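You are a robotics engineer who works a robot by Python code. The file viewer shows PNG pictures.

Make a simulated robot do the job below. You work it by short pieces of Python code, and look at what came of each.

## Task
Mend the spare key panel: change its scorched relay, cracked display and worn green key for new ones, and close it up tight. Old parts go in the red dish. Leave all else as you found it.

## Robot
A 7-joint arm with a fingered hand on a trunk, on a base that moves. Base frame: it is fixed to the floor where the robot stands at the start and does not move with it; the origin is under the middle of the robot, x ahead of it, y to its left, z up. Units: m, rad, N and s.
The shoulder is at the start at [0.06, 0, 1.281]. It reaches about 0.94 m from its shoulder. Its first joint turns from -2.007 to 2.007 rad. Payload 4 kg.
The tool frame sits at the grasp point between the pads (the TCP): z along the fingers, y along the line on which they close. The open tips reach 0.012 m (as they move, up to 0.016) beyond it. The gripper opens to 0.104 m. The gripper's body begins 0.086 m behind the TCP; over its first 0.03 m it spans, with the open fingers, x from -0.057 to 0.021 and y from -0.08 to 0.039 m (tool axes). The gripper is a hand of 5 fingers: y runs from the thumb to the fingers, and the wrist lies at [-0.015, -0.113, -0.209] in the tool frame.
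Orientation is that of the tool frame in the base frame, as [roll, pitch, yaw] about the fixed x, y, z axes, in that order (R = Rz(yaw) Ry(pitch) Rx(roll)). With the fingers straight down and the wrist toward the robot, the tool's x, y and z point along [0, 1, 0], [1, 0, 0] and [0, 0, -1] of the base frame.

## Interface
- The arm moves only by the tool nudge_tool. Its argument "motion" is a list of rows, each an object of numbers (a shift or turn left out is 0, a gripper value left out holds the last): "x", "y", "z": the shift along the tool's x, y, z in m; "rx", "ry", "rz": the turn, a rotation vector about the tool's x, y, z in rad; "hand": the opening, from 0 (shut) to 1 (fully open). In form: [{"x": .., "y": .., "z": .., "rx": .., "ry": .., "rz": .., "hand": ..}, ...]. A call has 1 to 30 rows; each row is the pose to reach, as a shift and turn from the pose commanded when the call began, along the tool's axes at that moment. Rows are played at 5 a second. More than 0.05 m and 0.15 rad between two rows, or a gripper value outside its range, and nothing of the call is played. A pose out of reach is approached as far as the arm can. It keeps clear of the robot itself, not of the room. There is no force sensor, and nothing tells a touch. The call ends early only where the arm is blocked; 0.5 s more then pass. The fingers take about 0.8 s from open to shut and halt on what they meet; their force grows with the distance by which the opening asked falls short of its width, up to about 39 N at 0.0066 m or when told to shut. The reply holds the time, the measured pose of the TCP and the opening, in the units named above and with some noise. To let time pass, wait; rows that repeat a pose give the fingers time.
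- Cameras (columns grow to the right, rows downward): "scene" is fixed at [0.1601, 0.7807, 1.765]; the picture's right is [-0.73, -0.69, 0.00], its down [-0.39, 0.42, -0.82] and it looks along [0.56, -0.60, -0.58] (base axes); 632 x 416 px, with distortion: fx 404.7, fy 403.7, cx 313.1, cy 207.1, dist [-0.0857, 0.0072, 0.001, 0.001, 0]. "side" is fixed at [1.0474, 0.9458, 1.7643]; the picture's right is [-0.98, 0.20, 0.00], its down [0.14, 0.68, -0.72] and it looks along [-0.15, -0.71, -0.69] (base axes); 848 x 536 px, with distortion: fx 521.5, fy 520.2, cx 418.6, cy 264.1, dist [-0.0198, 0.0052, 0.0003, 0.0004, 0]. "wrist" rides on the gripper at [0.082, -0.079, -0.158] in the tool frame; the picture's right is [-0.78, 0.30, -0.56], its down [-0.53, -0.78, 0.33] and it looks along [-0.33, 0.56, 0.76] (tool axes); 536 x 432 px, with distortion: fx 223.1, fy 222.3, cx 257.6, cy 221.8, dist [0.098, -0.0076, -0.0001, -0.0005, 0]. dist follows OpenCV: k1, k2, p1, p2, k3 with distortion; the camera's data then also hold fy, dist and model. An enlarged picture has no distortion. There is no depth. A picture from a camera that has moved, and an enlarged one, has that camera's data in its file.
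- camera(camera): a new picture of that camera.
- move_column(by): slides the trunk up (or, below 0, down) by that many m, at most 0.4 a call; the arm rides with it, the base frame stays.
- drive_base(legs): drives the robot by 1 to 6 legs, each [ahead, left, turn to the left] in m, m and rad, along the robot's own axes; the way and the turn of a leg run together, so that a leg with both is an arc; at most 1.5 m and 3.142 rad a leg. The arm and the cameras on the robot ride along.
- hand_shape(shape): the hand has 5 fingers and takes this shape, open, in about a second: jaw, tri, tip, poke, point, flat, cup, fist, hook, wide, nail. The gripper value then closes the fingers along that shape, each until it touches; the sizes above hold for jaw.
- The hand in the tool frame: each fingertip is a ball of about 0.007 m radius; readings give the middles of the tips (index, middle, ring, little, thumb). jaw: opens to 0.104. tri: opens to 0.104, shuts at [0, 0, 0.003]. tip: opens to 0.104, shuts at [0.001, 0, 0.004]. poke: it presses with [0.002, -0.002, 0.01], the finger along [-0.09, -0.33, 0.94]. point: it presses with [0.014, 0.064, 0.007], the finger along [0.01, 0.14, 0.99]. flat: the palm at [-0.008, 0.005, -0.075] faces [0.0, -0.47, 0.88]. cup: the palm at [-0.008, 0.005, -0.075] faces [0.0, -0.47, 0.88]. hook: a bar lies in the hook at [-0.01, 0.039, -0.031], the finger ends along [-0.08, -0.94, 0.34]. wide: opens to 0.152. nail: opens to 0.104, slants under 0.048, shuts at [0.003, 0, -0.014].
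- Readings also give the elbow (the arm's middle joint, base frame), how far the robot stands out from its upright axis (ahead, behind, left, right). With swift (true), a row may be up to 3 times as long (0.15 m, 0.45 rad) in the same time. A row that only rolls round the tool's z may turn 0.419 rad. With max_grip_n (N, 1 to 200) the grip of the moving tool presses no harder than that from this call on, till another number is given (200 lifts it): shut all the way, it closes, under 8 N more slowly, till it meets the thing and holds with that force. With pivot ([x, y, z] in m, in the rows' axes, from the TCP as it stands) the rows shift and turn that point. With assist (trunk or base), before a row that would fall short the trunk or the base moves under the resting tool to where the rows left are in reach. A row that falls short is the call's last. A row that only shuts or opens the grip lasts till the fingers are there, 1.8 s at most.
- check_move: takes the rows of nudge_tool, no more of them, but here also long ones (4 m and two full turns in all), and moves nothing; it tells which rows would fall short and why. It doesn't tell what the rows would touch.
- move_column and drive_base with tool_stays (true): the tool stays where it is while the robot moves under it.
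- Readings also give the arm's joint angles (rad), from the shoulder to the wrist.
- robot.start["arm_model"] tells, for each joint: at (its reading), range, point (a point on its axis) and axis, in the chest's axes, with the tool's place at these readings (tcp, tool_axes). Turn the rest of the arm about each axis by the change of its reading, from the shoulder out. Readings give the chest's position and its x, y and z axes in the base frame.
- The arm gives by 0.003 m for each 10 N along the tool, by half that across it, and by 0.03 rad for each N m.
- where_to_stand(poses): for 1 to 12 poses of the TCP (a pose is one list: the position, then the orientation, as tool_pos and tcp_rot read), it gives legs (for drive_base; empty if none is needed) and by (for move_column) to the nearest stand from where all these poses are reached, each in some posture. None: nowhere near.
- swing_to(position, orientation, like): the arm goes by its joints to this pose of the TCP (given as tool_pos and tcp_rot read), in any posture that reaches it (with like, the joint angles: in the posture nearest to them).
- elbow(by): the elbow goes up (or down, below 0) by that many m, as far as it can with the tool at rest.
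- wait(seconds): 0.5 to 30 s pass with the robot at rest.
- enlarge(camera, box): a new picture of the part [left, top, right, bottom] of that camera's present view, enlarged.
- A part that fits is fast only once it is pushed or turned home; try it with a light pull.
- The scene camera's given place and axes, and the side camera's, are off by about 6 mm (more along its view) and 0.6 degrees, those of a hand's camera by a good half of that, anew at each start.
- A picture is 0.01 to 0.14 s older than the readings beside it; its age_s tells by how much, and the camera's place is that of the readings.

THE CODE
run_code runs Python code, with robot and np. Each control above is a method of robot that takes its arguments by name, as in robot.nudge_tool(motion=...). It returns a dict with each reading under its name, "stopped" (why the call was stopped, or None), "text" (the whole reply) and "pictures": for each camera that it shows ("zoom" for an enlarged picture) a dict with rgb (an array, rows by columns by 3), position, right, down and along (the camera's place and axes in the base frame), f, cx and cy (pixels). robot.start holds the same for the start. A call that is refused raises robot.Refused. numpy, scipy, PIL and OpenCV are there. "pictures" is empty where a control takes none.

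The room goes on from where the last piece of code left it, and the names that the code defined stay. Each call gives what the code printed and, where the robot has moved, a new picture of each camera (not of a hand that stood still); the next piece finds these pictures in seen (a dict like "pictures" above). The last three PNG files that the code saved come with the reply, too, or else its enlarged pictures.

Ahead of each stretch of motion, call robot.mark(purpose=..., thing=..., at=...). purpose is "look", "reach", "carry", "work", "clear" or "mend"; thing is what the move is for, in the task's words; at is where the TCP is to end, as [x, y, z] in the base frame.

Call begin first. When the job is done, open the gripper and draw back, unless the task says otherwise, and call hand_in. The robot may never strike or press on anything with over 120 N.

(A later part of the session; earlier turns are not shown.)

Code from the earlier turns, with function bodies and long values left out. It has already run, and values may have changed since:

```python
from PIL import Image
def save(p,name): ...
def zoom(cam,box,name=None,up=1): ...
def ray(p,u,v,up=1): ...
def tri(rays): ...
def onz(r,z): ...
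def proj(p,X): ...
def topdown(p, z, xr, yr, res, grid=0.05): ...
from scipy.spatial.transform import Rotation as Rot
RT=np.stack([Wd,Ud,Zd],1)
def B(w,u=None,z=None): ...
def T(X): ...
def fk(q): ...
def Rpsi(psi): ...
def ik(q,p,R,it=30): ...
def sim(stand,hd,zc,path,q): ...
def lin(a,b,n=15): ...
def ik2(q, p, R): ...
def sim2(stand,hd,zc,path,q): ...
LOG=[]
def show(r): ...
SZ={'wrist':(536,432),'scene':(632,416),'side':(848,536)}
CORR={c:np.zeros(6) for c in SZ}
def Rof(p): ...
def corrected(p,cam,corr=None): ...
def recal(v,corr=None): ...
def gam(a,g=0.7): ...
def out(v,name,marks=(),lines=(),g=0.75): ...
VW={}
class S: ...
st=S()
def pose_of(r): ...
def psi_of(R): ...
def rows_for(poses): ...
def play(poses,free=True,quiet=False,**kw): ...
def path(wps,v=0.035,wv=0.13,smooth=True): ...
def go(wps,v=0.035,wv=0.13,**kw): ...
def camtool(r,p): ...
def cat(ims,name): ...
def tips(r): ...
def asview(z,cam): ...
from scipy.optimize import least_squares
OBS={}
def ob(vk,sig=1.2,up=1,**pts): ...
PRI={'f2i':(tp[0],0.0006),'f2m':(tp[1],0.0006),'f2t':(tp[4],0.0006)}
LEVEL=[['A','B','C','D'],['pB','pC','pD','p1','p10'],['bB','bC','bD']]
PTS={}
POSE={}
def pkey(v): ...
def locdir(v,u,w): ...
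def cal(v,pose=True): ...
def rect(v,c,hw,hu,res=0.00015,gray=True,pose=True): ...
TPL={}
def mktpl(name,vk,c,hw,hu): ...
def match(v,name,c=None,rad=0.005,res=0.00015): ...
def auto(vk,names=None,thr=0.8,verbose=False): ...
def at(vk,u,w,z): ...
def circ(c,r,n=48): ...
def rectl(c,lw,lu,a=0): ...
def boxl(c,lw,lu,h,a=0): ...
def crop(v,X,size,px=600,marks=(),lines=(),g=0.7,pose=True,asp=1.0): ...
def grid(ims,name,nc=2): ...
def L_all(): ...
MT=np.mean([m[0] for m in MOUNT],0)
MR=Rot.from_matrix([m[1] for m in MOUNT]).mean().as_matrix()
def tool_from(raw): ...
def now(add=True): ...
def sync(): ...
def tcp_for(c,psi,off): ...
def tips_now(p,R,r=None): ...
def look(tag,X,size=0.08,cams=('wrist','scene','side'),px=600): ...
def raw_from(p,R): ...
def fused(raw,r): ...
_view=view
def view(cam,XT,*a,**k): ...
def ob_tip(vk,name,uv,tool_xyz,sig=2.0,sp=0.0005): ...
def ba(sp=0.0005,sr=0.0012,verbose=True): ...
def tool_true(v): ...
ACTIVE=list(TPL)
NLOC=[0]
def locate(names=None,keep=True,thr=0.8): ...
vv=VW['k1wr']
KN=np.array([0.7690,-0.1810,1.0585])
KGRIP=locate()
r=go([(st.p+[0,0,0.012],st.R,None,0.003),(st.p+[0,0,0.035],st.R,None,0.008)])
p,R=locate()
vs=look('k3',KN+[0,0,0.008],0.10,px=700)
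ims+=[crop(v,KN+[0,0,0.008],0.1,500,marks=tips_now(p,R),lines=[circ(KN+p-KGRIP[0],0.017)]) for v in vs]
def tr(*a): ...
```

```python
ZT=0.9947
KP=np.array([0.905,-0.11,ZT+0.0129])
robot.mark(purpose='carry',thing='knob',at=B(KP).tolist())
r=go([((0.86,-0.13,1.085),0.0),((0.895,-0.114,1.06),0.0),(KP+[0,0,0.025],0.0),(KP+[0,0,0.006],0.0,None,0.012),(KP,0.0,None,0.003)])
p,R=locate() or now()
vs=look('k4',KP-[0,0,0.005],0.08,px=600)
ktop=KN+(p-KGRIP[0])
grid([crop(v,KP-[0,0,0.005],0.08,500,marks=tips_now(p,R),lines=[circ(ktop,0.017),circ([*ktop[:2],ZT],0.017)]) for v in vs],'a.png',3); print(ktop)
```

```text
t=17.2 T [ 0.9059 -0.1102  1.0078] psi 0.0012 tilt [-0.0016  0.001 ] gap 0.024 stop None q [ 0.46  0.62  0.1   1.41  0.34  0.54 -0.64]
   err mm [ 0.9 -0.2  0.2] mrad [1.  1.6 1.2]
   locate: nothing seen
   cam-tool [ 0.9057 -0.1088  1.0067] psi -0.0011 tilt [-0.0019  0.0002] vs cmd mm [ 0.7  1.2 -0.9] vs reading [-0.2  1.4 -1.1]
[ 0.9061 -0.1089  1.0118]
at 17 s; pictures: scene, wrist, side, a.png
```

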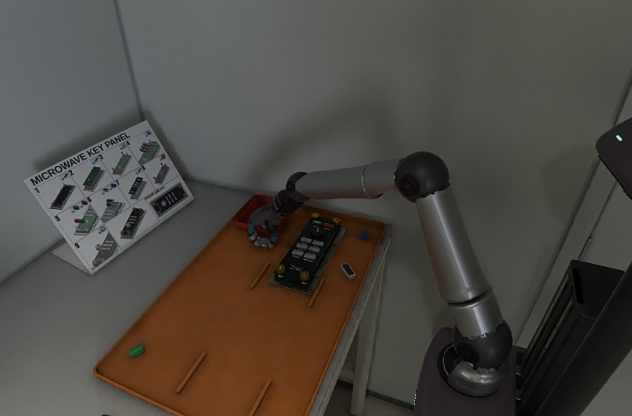

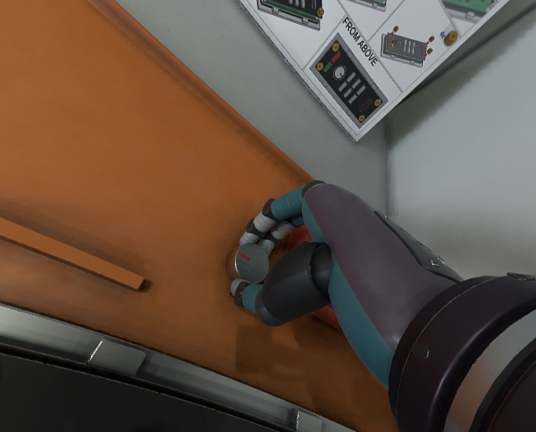

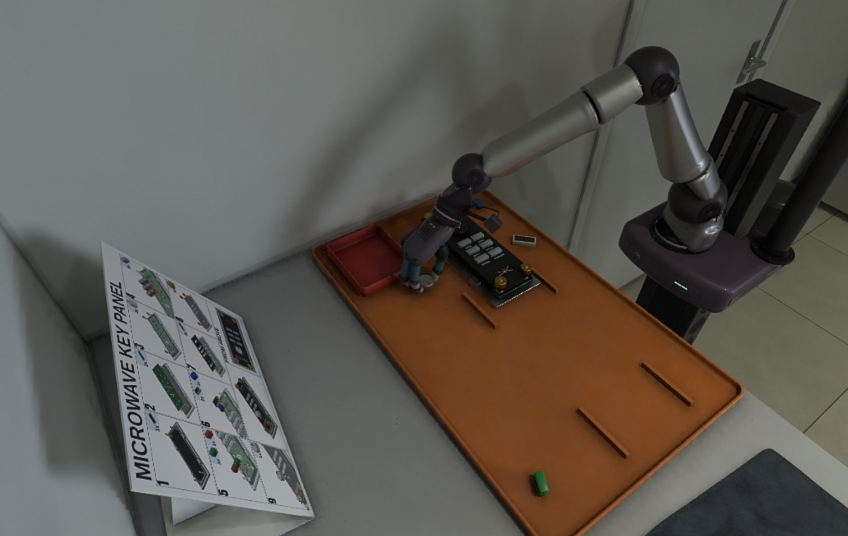

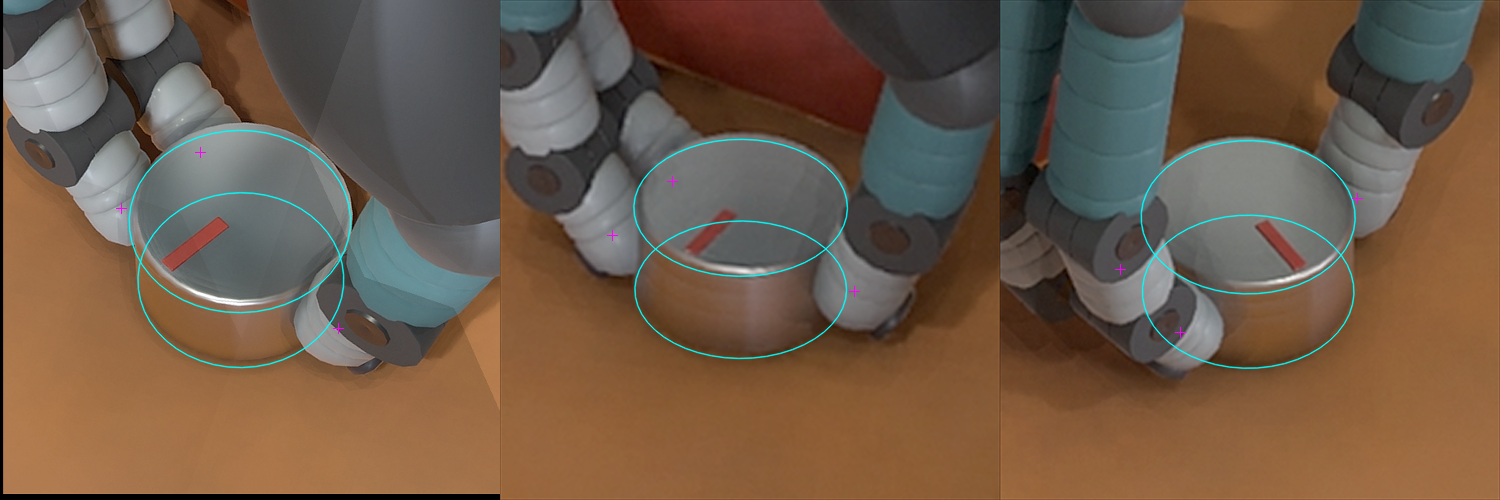

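```python
NOFF=np.array([-0.0004,0.0,0.0])
def nutp(n,psi,z): 
    p=tcp_for([PTS[n][0],PTS[n][1],0],psi,NOFF); p[2]=z; return p
robot.mark(purpose='clear',thing='knob',at=B(st.p+[0,0,0.04]).tolist())
r=play([(st.p,st.R,0.46)],quiet=True)
robot.mark(purpose='reach',thing='thumb nut',at=B(nutp('C',-1.57,1.045)).tolist())
wps=[(st.p+[0,0,0.028],0.0,None,0.015),((0.89,-0.095,1.07),-0.25,0.44),((0.815,-0.015,1.08),-1.3,0.36),(nutp('C',-1.57,1.062),-1.57,0.34,0.012)]
P=path(wps); print(len(P)); print(robot.check_move(motion=rows_for(P))['text'])
r=go(wps); print([l for l in r['text'].split('\n') if 'allow' in l])
locate()
VW['k5sc']=view('scene',KP,0.06,300);VW['k5si']=view('side',KP,0.06,300)
```

```text
16
every row is in reach
fingertips at the last pose, as now bent (base frame): [[0.766, 0.269, 1.059], [0.749, 0.262, 1.059], [0.72, 0.291, 1.119], [0.709, 0.288, 1.125], [0.734, 0.324, 1.06]]
t=22.9 T [ 0.8015 -0.0038  1.0626] psi -1.5668 tilt [-0.001  -0.0006] gap 0.0338 stop None q [-0.66  0.56 -0.83  1.52 -0.26  1.18  1.58]
   err mm [-0.5  0.5  0.6] mrad [-0.6  1.   3.2]
["joints allow a turn about the tool's z of: [1.222, -4.014]"]
   located [ 0.8014 -0.0035  1.0617] psi -1.5670 tilt [-0.     -0.0015] vs cmd mm [-0.6  0.8 -0.3] vs reading [-0.1  0.3 -0.9] n 4 rms 0.2
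at 23 s; pictures: scene, wrist, side, 333_zoom.png, 335_zoom.png, 337_zoom.png
```

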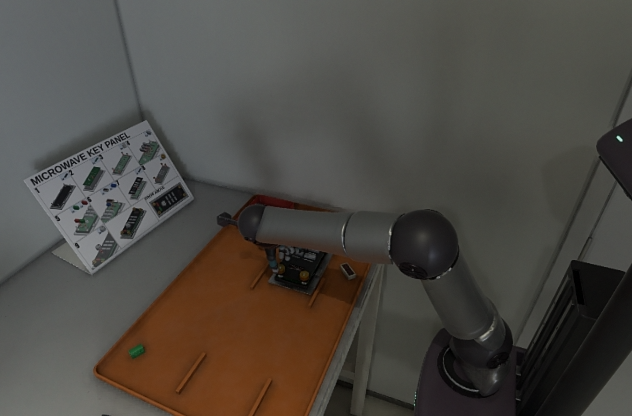

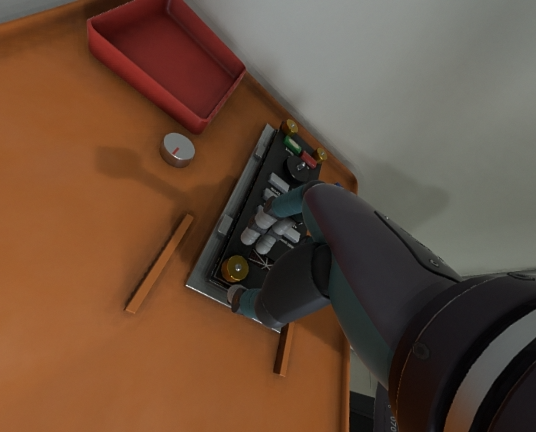

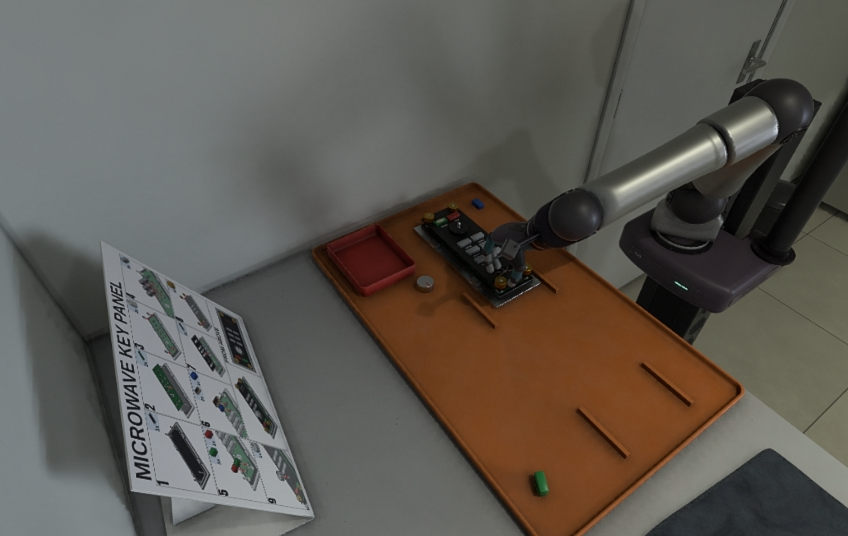

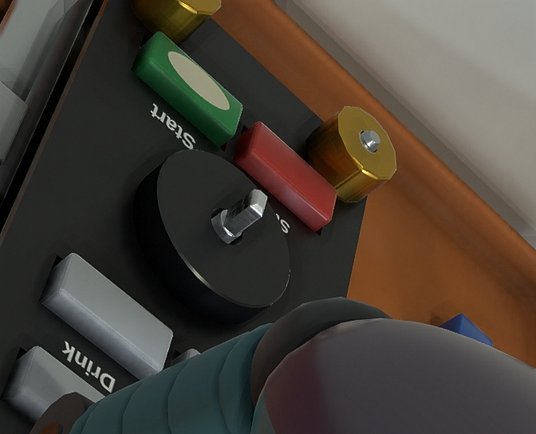

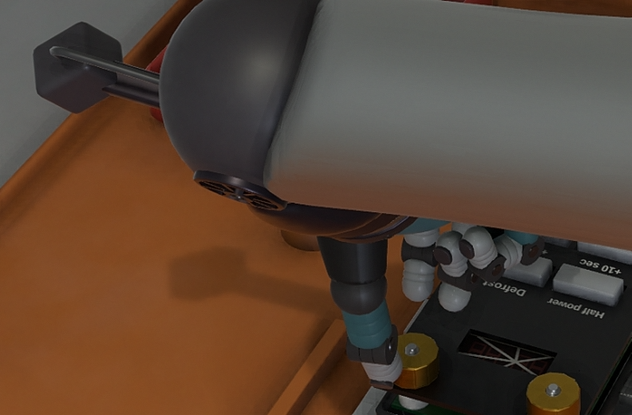

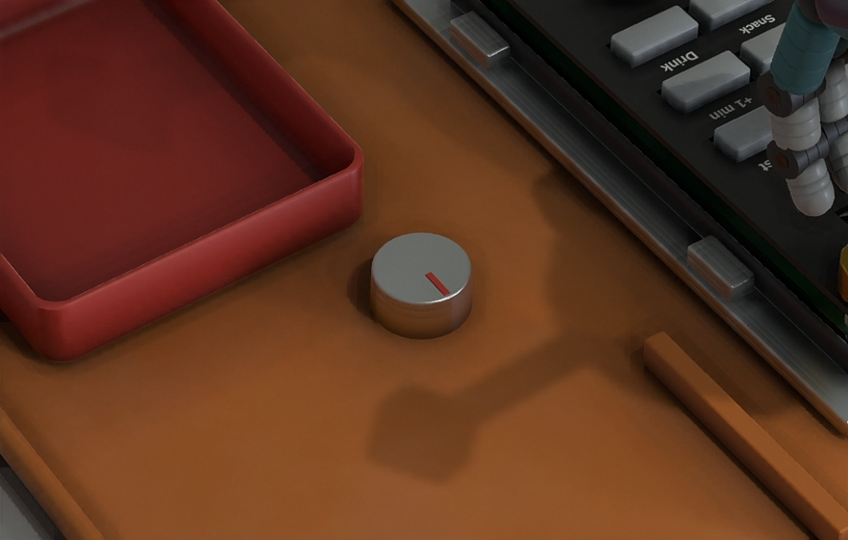

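```python
NOFF=np.zeros(3)
NV={}
def nutview(n,tag,z=1.04,cams=('wrist',),size=0.05):
    X=[PTS[n][0],PTS[n][1],z]; return look(tag,X,size,cams,px=500)
def nutlines(n,dz=0): return [circ([*PTS[n][:2],1.0433+dz],0.0115),circ([*PTS[n][:2],1.0313+dz],0.0118)]
v0=nutview('C','nC0')[0]
pc_=nutp('C',-1.57,1.045)+[0.0003,-0.0003,0]
r=go([(pc_+[0,0,0.005],-1.57,None,0.012),(pc_,-1.57,None,0.005)],quiet=True)
robot.mark(purpose='work',thing='thumb nut',at=B(pc_).tolist())
r=play([(st.p,st.R,0.0)],max_grip_n=20); print(r['fingertips']); p,R=locate()
v1=nutview('C','nC1')[0]; tp1=tips_now(p,R)
r=go([(pc_+[0,0,0.0003],0.0),(pc_+[0,0,0.0006],1.57)],wv=0.148); print(r['fingertips']); p,R=locate()
vs=nutview('C','nC2',cams=('wrist','scene','side'))
X=[*PTS['C'][:2],1.04]
grid([crop(v0,X,0.05,500,lines=nutlines('C')),crop(v1,X,0.05,500,lines=nutlines('C'),marks=tp1)]+[crop(v,X,0.05,500,lines=nutlines('C'),marks=tips_now(p,R)) for v in vs],'a.png',3)
```

```text
t=25.6 T [ 0.8029 -0.0029  1.0455] psi -1.5638 tilt [ 0.001  -0.0006] gap 0.0137 stop None q [-0.65  0.58 -0.83  1.54 -0.25  1.13  1.6 ]
   err mm [1.  1.7 0.5] mrad [-0.6 -1.   6.2]
[[0.0085, 0.0131, 0.004], [-0.0089, 0.0132, 0.0046], [-0.0249, -0.0068, -0.0617], [-0.0372, -0.0079, -0.0663], [0.0003, -0.0161, 0.0031]]
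   located [ 0.802  -0.0048  1.0439] psi -1.5640 tilt [ 0.0001 -0.0022] vs cmd mm [ 0.1 -0.2 -1.1] vs reading [-0.9 -1.9 -1.6] n 2 rms 0.4
t=30.6 T [ 0.8021 -0.0041  1.046 ] psi 1.5744 tilt [0.004  0.0016] gap 0.013 stop None q [ 0.54  0.64  0.28  1.27  0.45  1.47 -1.97]
   err mm [0.2 0.5 0.4] mrad [ 1.6 -4.   4.4]
[[0.0091, 0.0137, 0.0037], [-0.0093, 0.0146, 0.0045], [-0.0248, -0.0048, -0.0649], [-0.0371, -0.0054, -0.0709], [-0.0001, -0.0147, 0.0026]]
   located [ 0.8015 -0.0052  1.0452] psi 1.5754 tilt [0.0046 0.0017] vs cmd mm [-0.4 -0.6 -0.4] vs reading [-0.6 -1.2 -0.8] n 5 rms 0.2
at 31 s; pictures: scene, wrist, side, a.png
```

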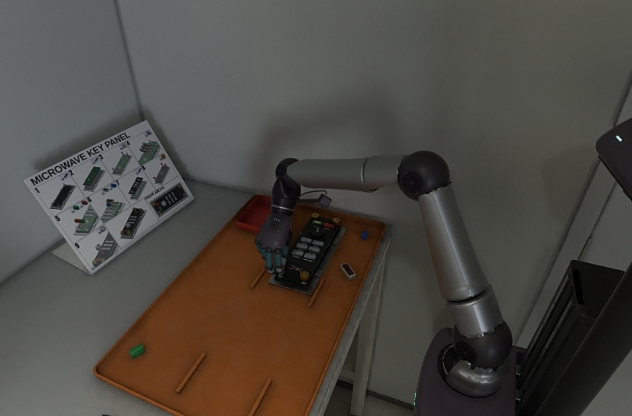

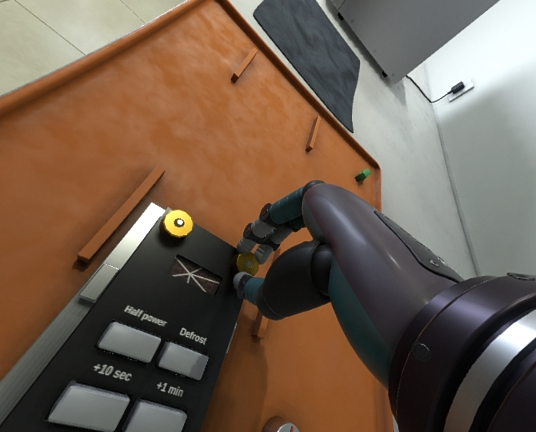

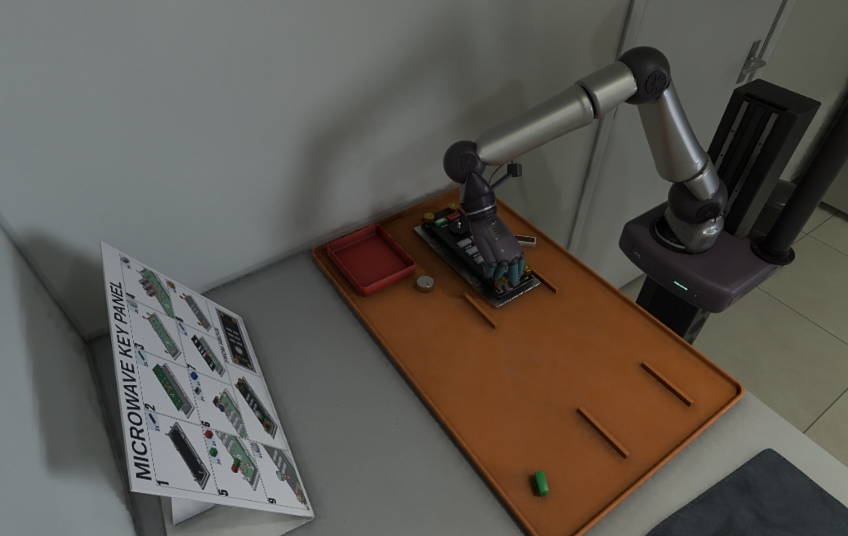

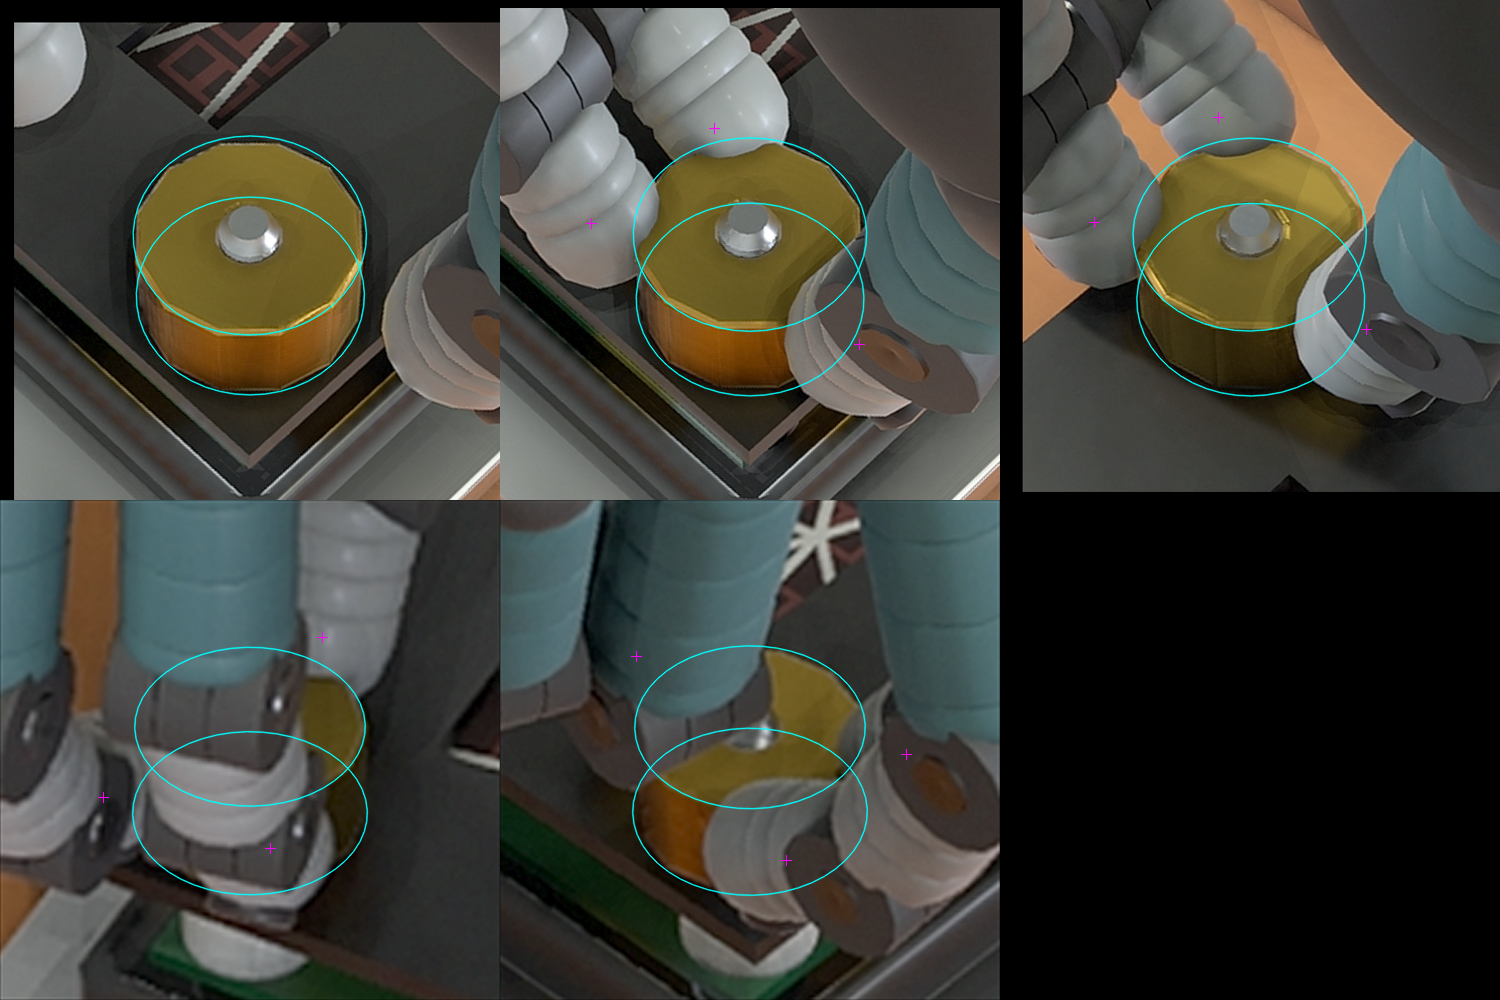

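```python
X=[*PTS['C'][:2],1.043]
grid([crop(v,X,0.03,700,g=0.55) for v in (v1,vs[0])]+[crop(v,X,0.012,700,g=0.55) for v in (v1,vs[0])],'a.png',2)
```

```text
at 31 s; pictures: a.png
```

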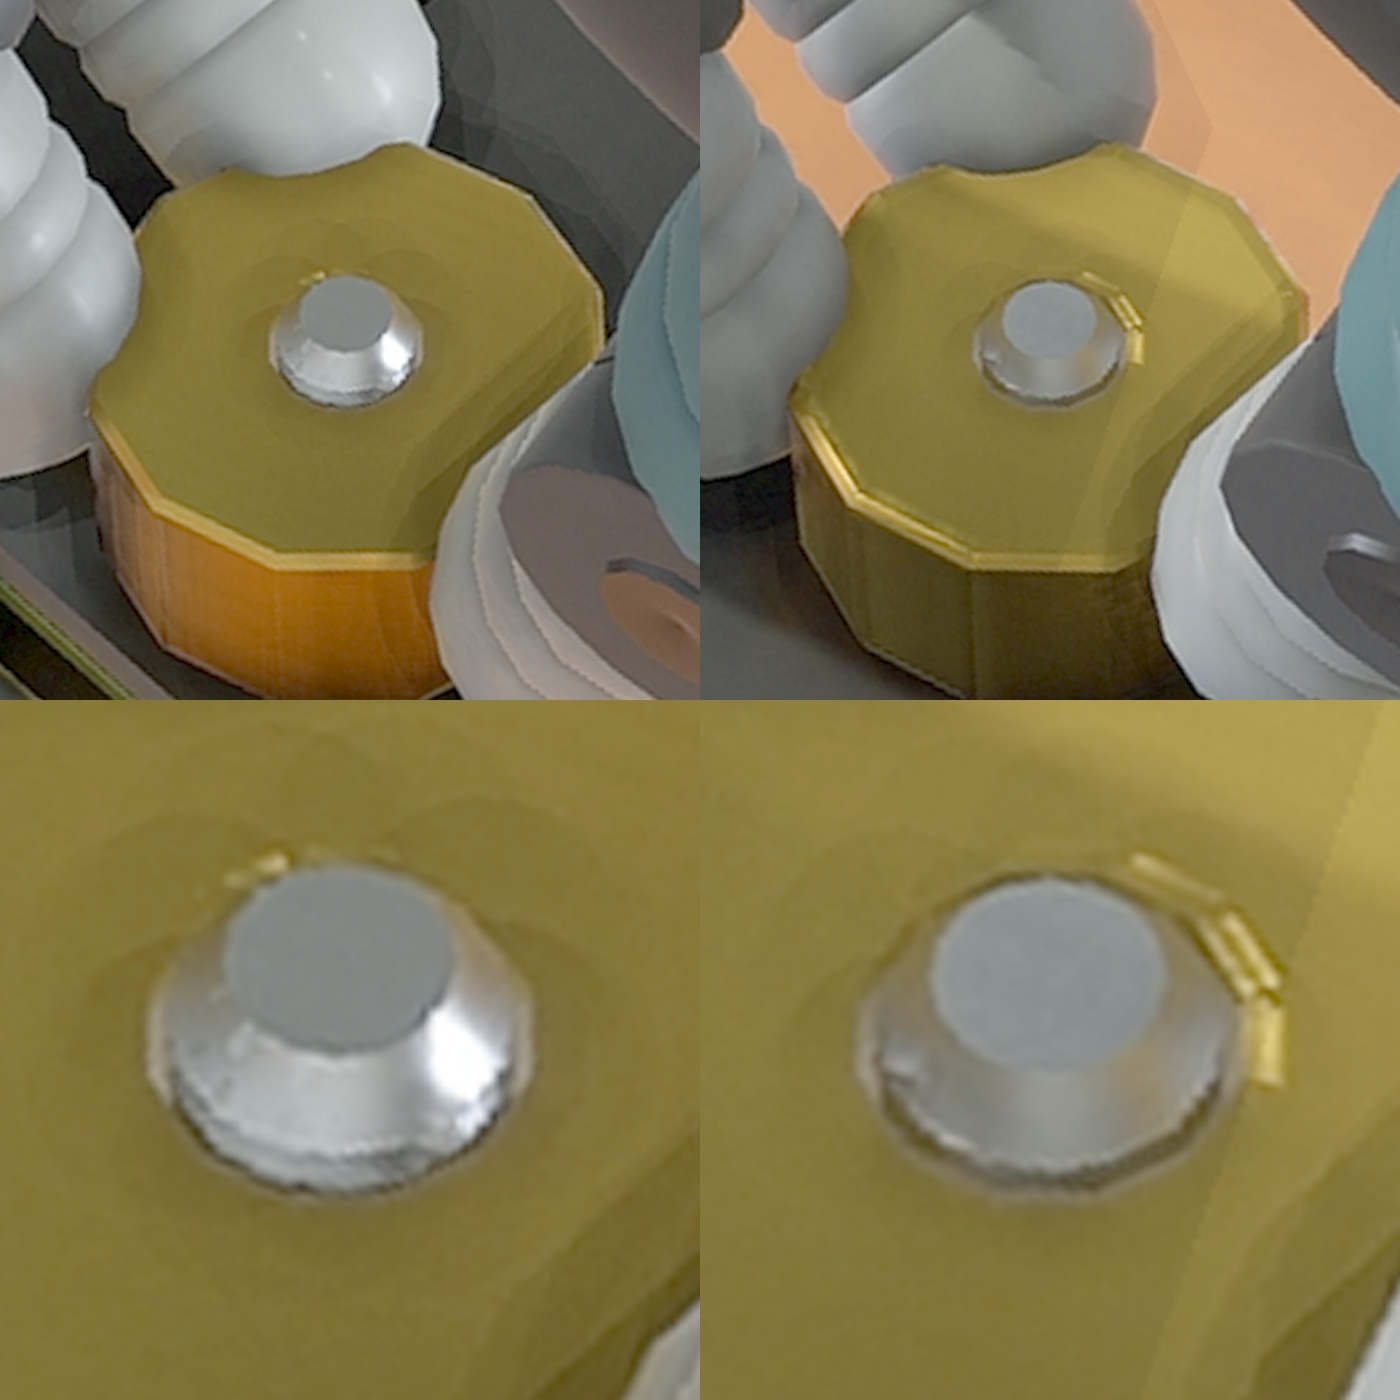

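```python
def toolview(tag,off=(0,0,0.002),size=0.04,px=600):
    """wrist view of a point fixed in the tool frame; always framed alike"""
    raw=robot.camera(camera='wrist')['pictures']['wrist']; p,R=tool_from(raw)
    v=view('wrist',p+T(R@np.array(off)),size,px,up=T(-R[:,2])); VW[tag]=v; return v
def plain(v,g=0.6): return Image.fromarray(gam(v['rgb'],g))
a=toolview('t1')
r=go([(st.p+[0,0,0.002],st.R,None,0.001)])
b=toolview('t2'); grid([plain(a),plain(b)],'a.png')
```

```text
t=31.1 T [ 0.802  -0.004   1.0461] psi 1.5744 tilt [0.004  0.0036] gap 0.013 stop None q [ 0.54  0.64  0.28  1.27  0.45  1.47 -1.97]
   err mm [ 0.2  0.6 -1.5] mrad [ 3.6 -4.   4.4]
at 31 s; pictures: scene, wrist, side, a.png
```

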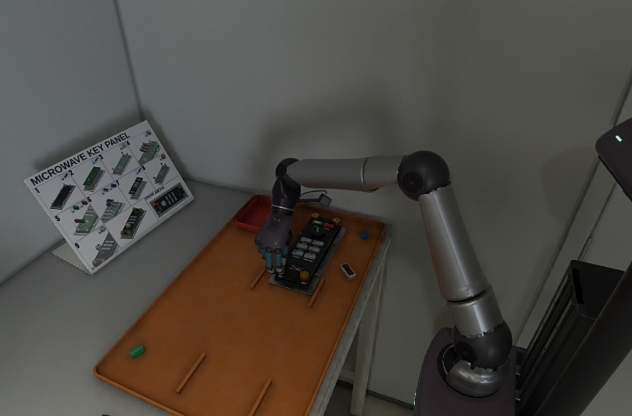

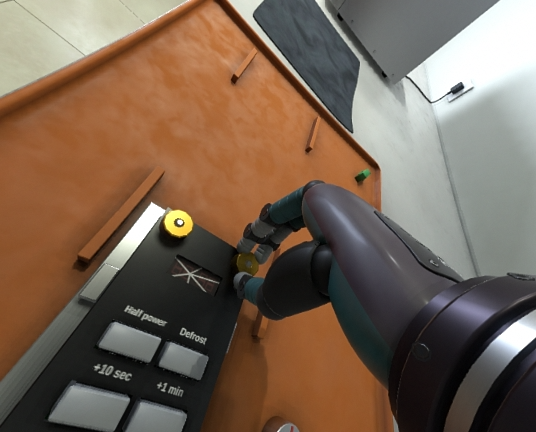

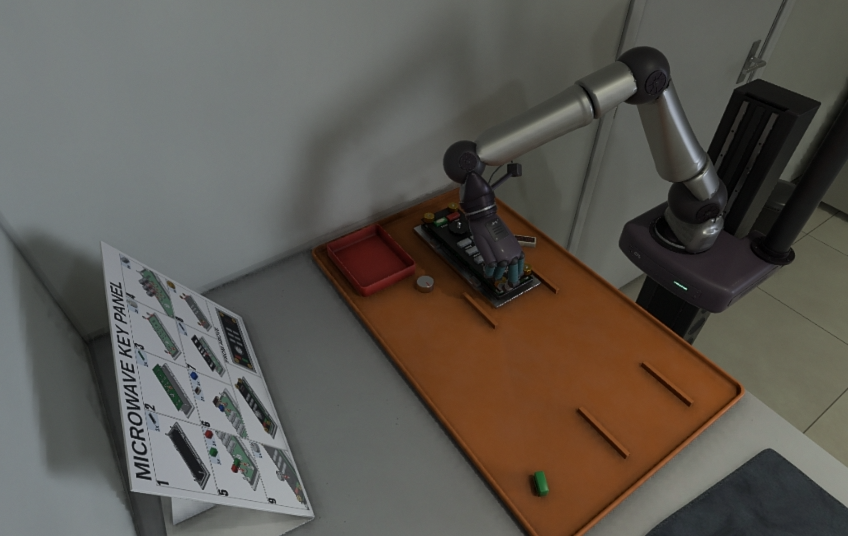

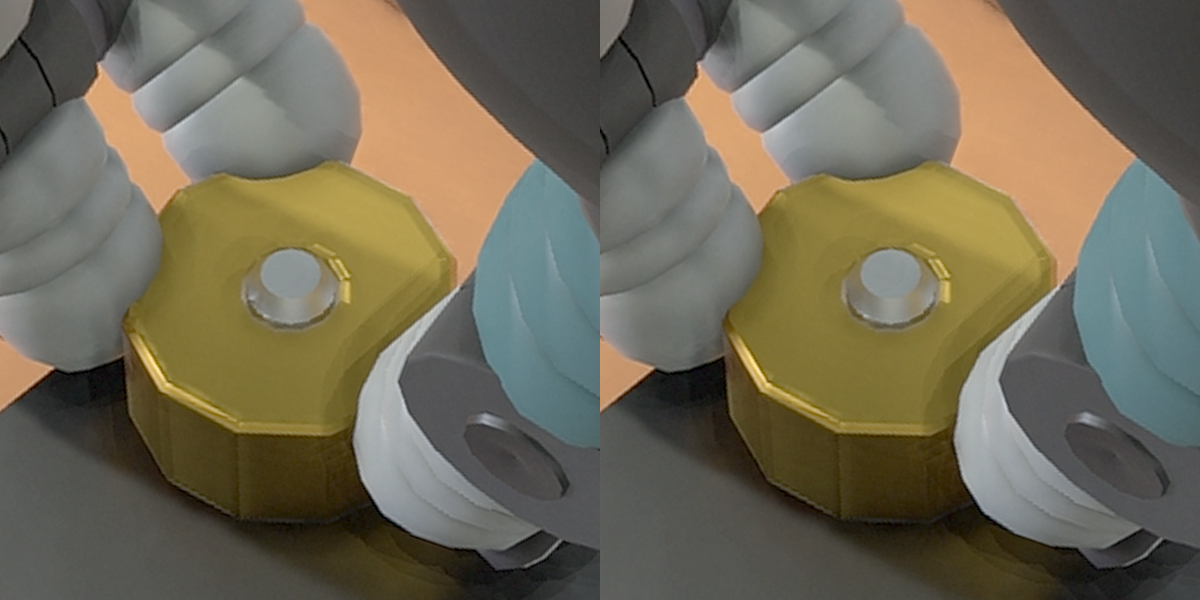

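```python
def roll(p0,p1,a0,a1,step=0.33):
    """turn about the tool's axis; the shift is made in the short first row"""
    sg=np.sign(a1-a0); L=abs(a1-a0)
    if L<=0.6:
        n=int(np.ceil(L/0.14)); return [(p0+(p1-p0)*(i+1)/n,Rpsi(a0+sg*L*(i+1)/n),None) for i in range(n)]
    n=int(np.ceil((L-0.28)/step)); ang=[0.14]+list(0.14+(L-0.28)*np.arange(1,n+1)/n)+[L]
    return [(p1,Rpsi(a0+sg*a),None) for a in ang]
def regrip(p,psi,N,open_=0.34):
    a0=st.psi
    P=[(st.p,st.R,open_)]+roll(st.p,np.array(p),a0,psi,0.38); P+=[(P[-1][0],P[-1][1],None),(P[-1][0],P[-1][1],0.0)]
    r=play(P,max_grip_n=N); st.psi=psi; return r
def turn(psi,dz,step=0.28,**k):
    r=play(roll(st.p,st.p+[0,0,dz],st.psi,psi,step),**k); st.psi=psi; return r
st.psi=1.57
cC=np.array([0.8018,-0.0043,1.045])
r=regrip(cC,-2.25,12); a=toolview('t1')
r=turn(2.1,0.0022); print(r['fingertips']); b=toolview('t2'); grid([plain(a),plain(b)],'a.png')
```

```text
t=37.1 T [ 0.8026 -0.0028  1.0455] psi -2.2458 tilt [-0.0004  0.0011] gap 0.0156 stop None q [-0.51  0.8  -0.86  1.23 -0.    1.62  1.99]
   err mm [0.8 1.5 0.5] mrad [1.1 0.4 4.2]
t=41.2 T [ 0.8024 -0.0048  1.0472] psi 2.1034 tilt [ 0.0061 -0.0006] gap 0.0155 stop None q [ 0.46  0.78  0.33  1.04  0.26  1.78 -2.28]
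   err mm [ 0.6 -0.5  0. ] mrad [-0.6 -6.1  3.4]
[[0.0091, 0.0137, 0.0037], [-0.008, 0.0144, 0.0039], [-0.0247, -0.0038, -0.0654], [-0.0367, -0.0052, -0.0696], [-0.0004, -0.0157, 0.0032]]
at 41 s; pictures: scene, wrist, side, a.png
```

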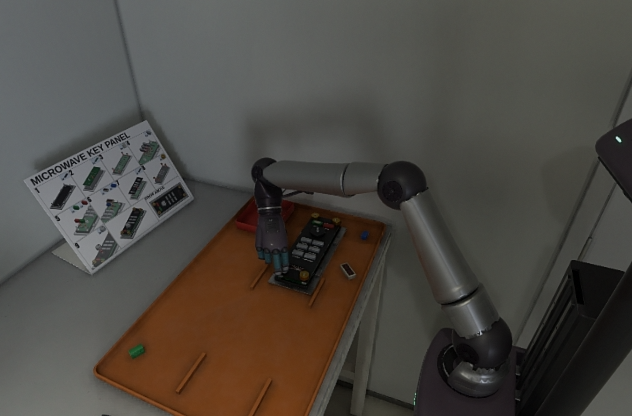

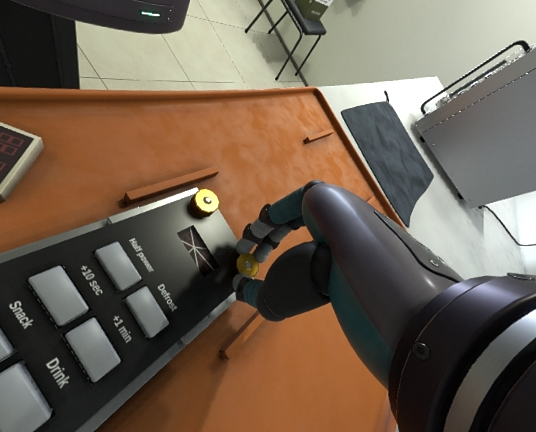

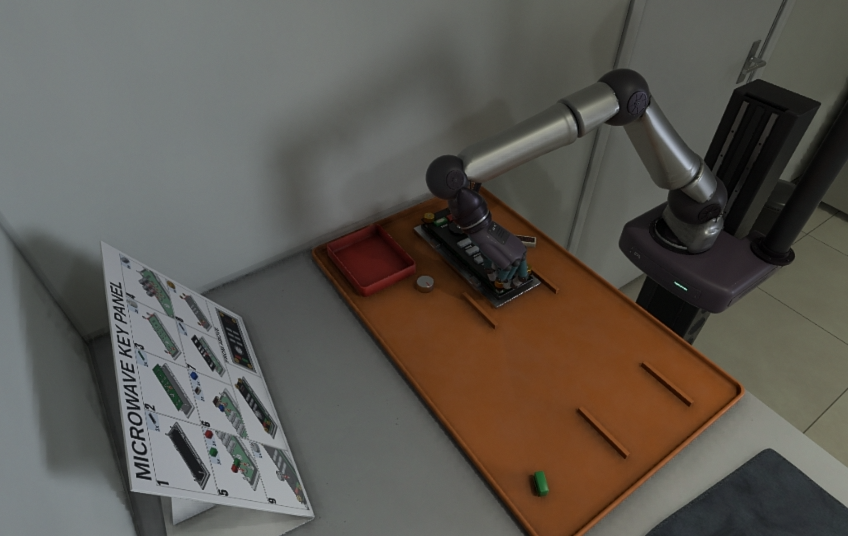

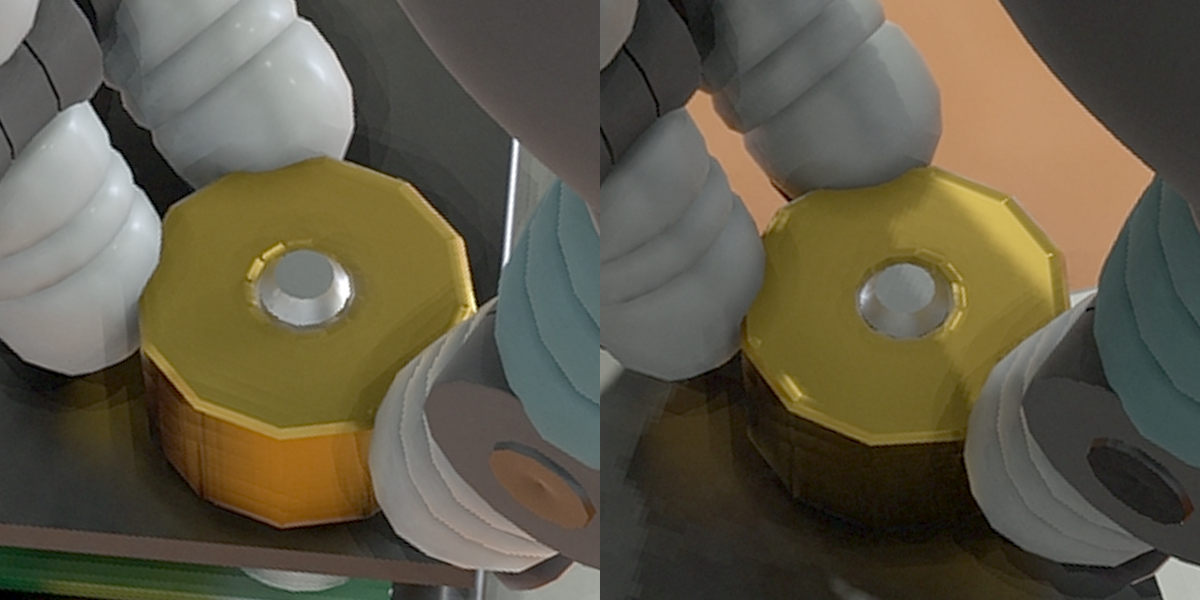

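```python
r=regrip(cC+[0,0,0.0002],-2.25,15); a=toolview('t1')
r=turn(2.1,0.0022); print(r['fingertips']); b=toolview('t2'); grid([plain(a),plain(b)],'a.png')
```

```text
t=47.4 T [ 0.8023 -0.0036  1.0452] psi -2.2458 tilt [-0.0012  0.0002] gap 0.018 stop None q [-0.51  0.81 -0.86  1.22 -0.    1.62  1.99]
   err mm [0.5 0.7 0. ] mrad [0.2 1.2 4.2]
t=51.5 T [ 0.8028 -0.0048  1.0476] psi 2.1034 tilt [ 0.0012 -0.    ] gap 0.015 stop None q [ 0.48  0.78  0.36  1.05  0.24  1.77 -2.27]
   err mm [ 1.  -0.5  0.2] mrad [-0.  -1.2  3.4]
[[0.0091, 0.0125, 0.0039], [-0.0086, 0.0144, 0.0043], [-0.0251, -0.0052, -0.0654], [-0.037, -0.0057, -0.0706], [-0.0008, -0.0163, 0.0021]]
at 52 s; pictures: scene, wrist, side, a.png
```

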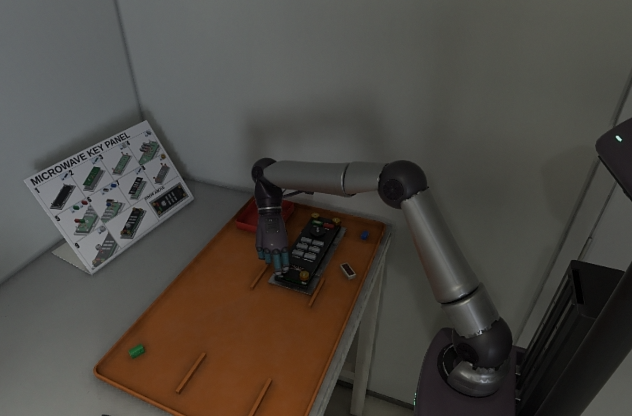

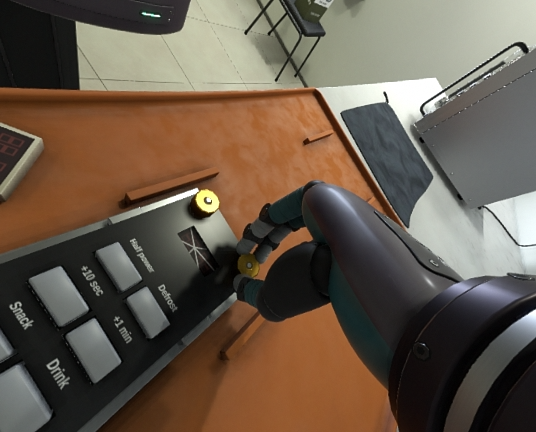

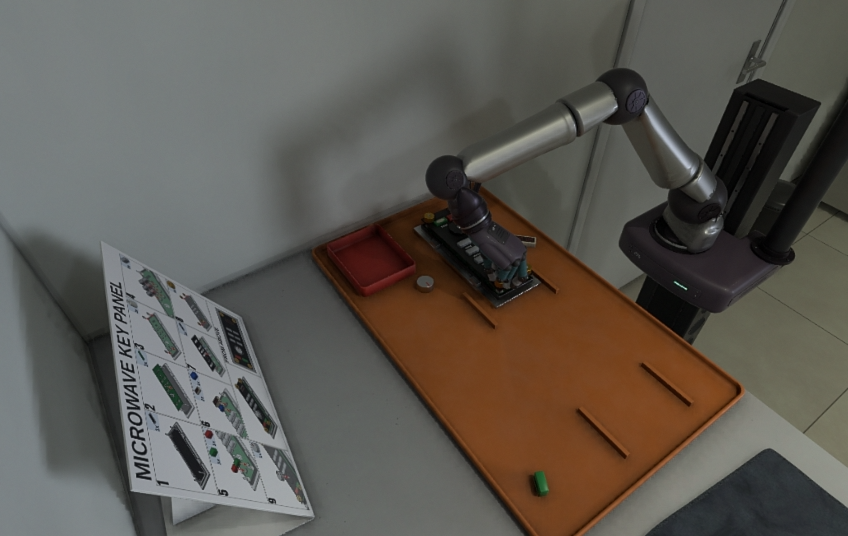

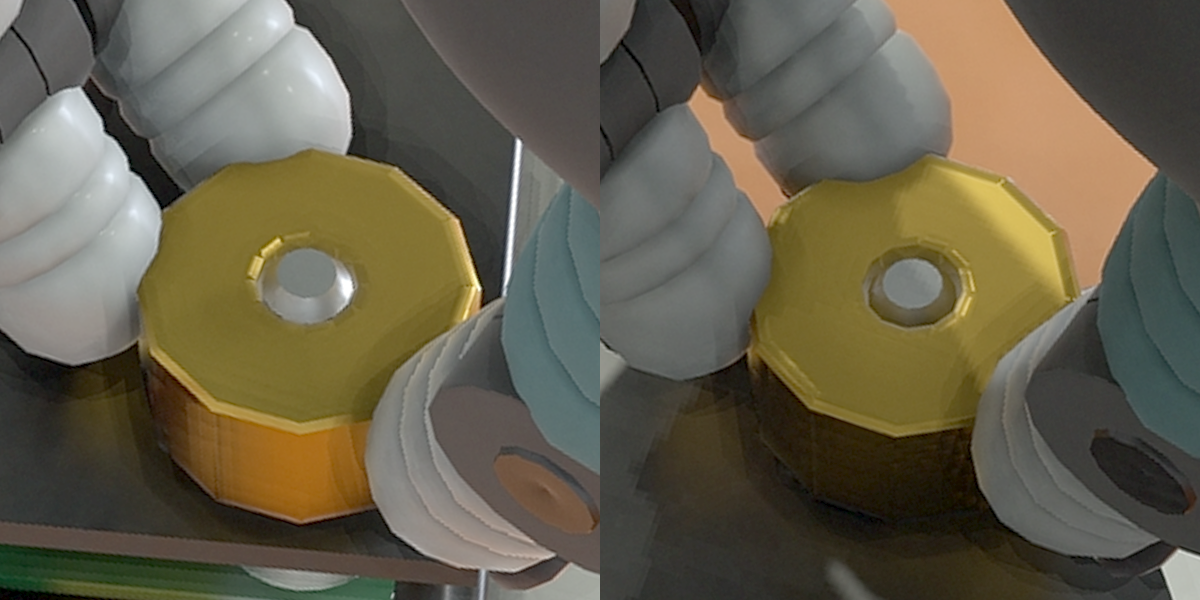

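```python
r=go([(st.p+[0,0,0.003],st.R,None,0.001)])
c=toolview('t3'); grid([plain(b),plain(c)],'a.png')
```

```text
t=52.4 T [ 0.8016 -0.0053  1.0481] psi 2.1014 tilt [-0.0035  0.0021] gap 0.0151 stop None q [ 0.48  0.78  0.36  1.04  0.24  1.78 -2.26]
   err mm [-0.2 -1.  -2.3] mrad [2.1 3.5 1.4]
at 52 s; pictures: scene, wrist, side, a.png
```

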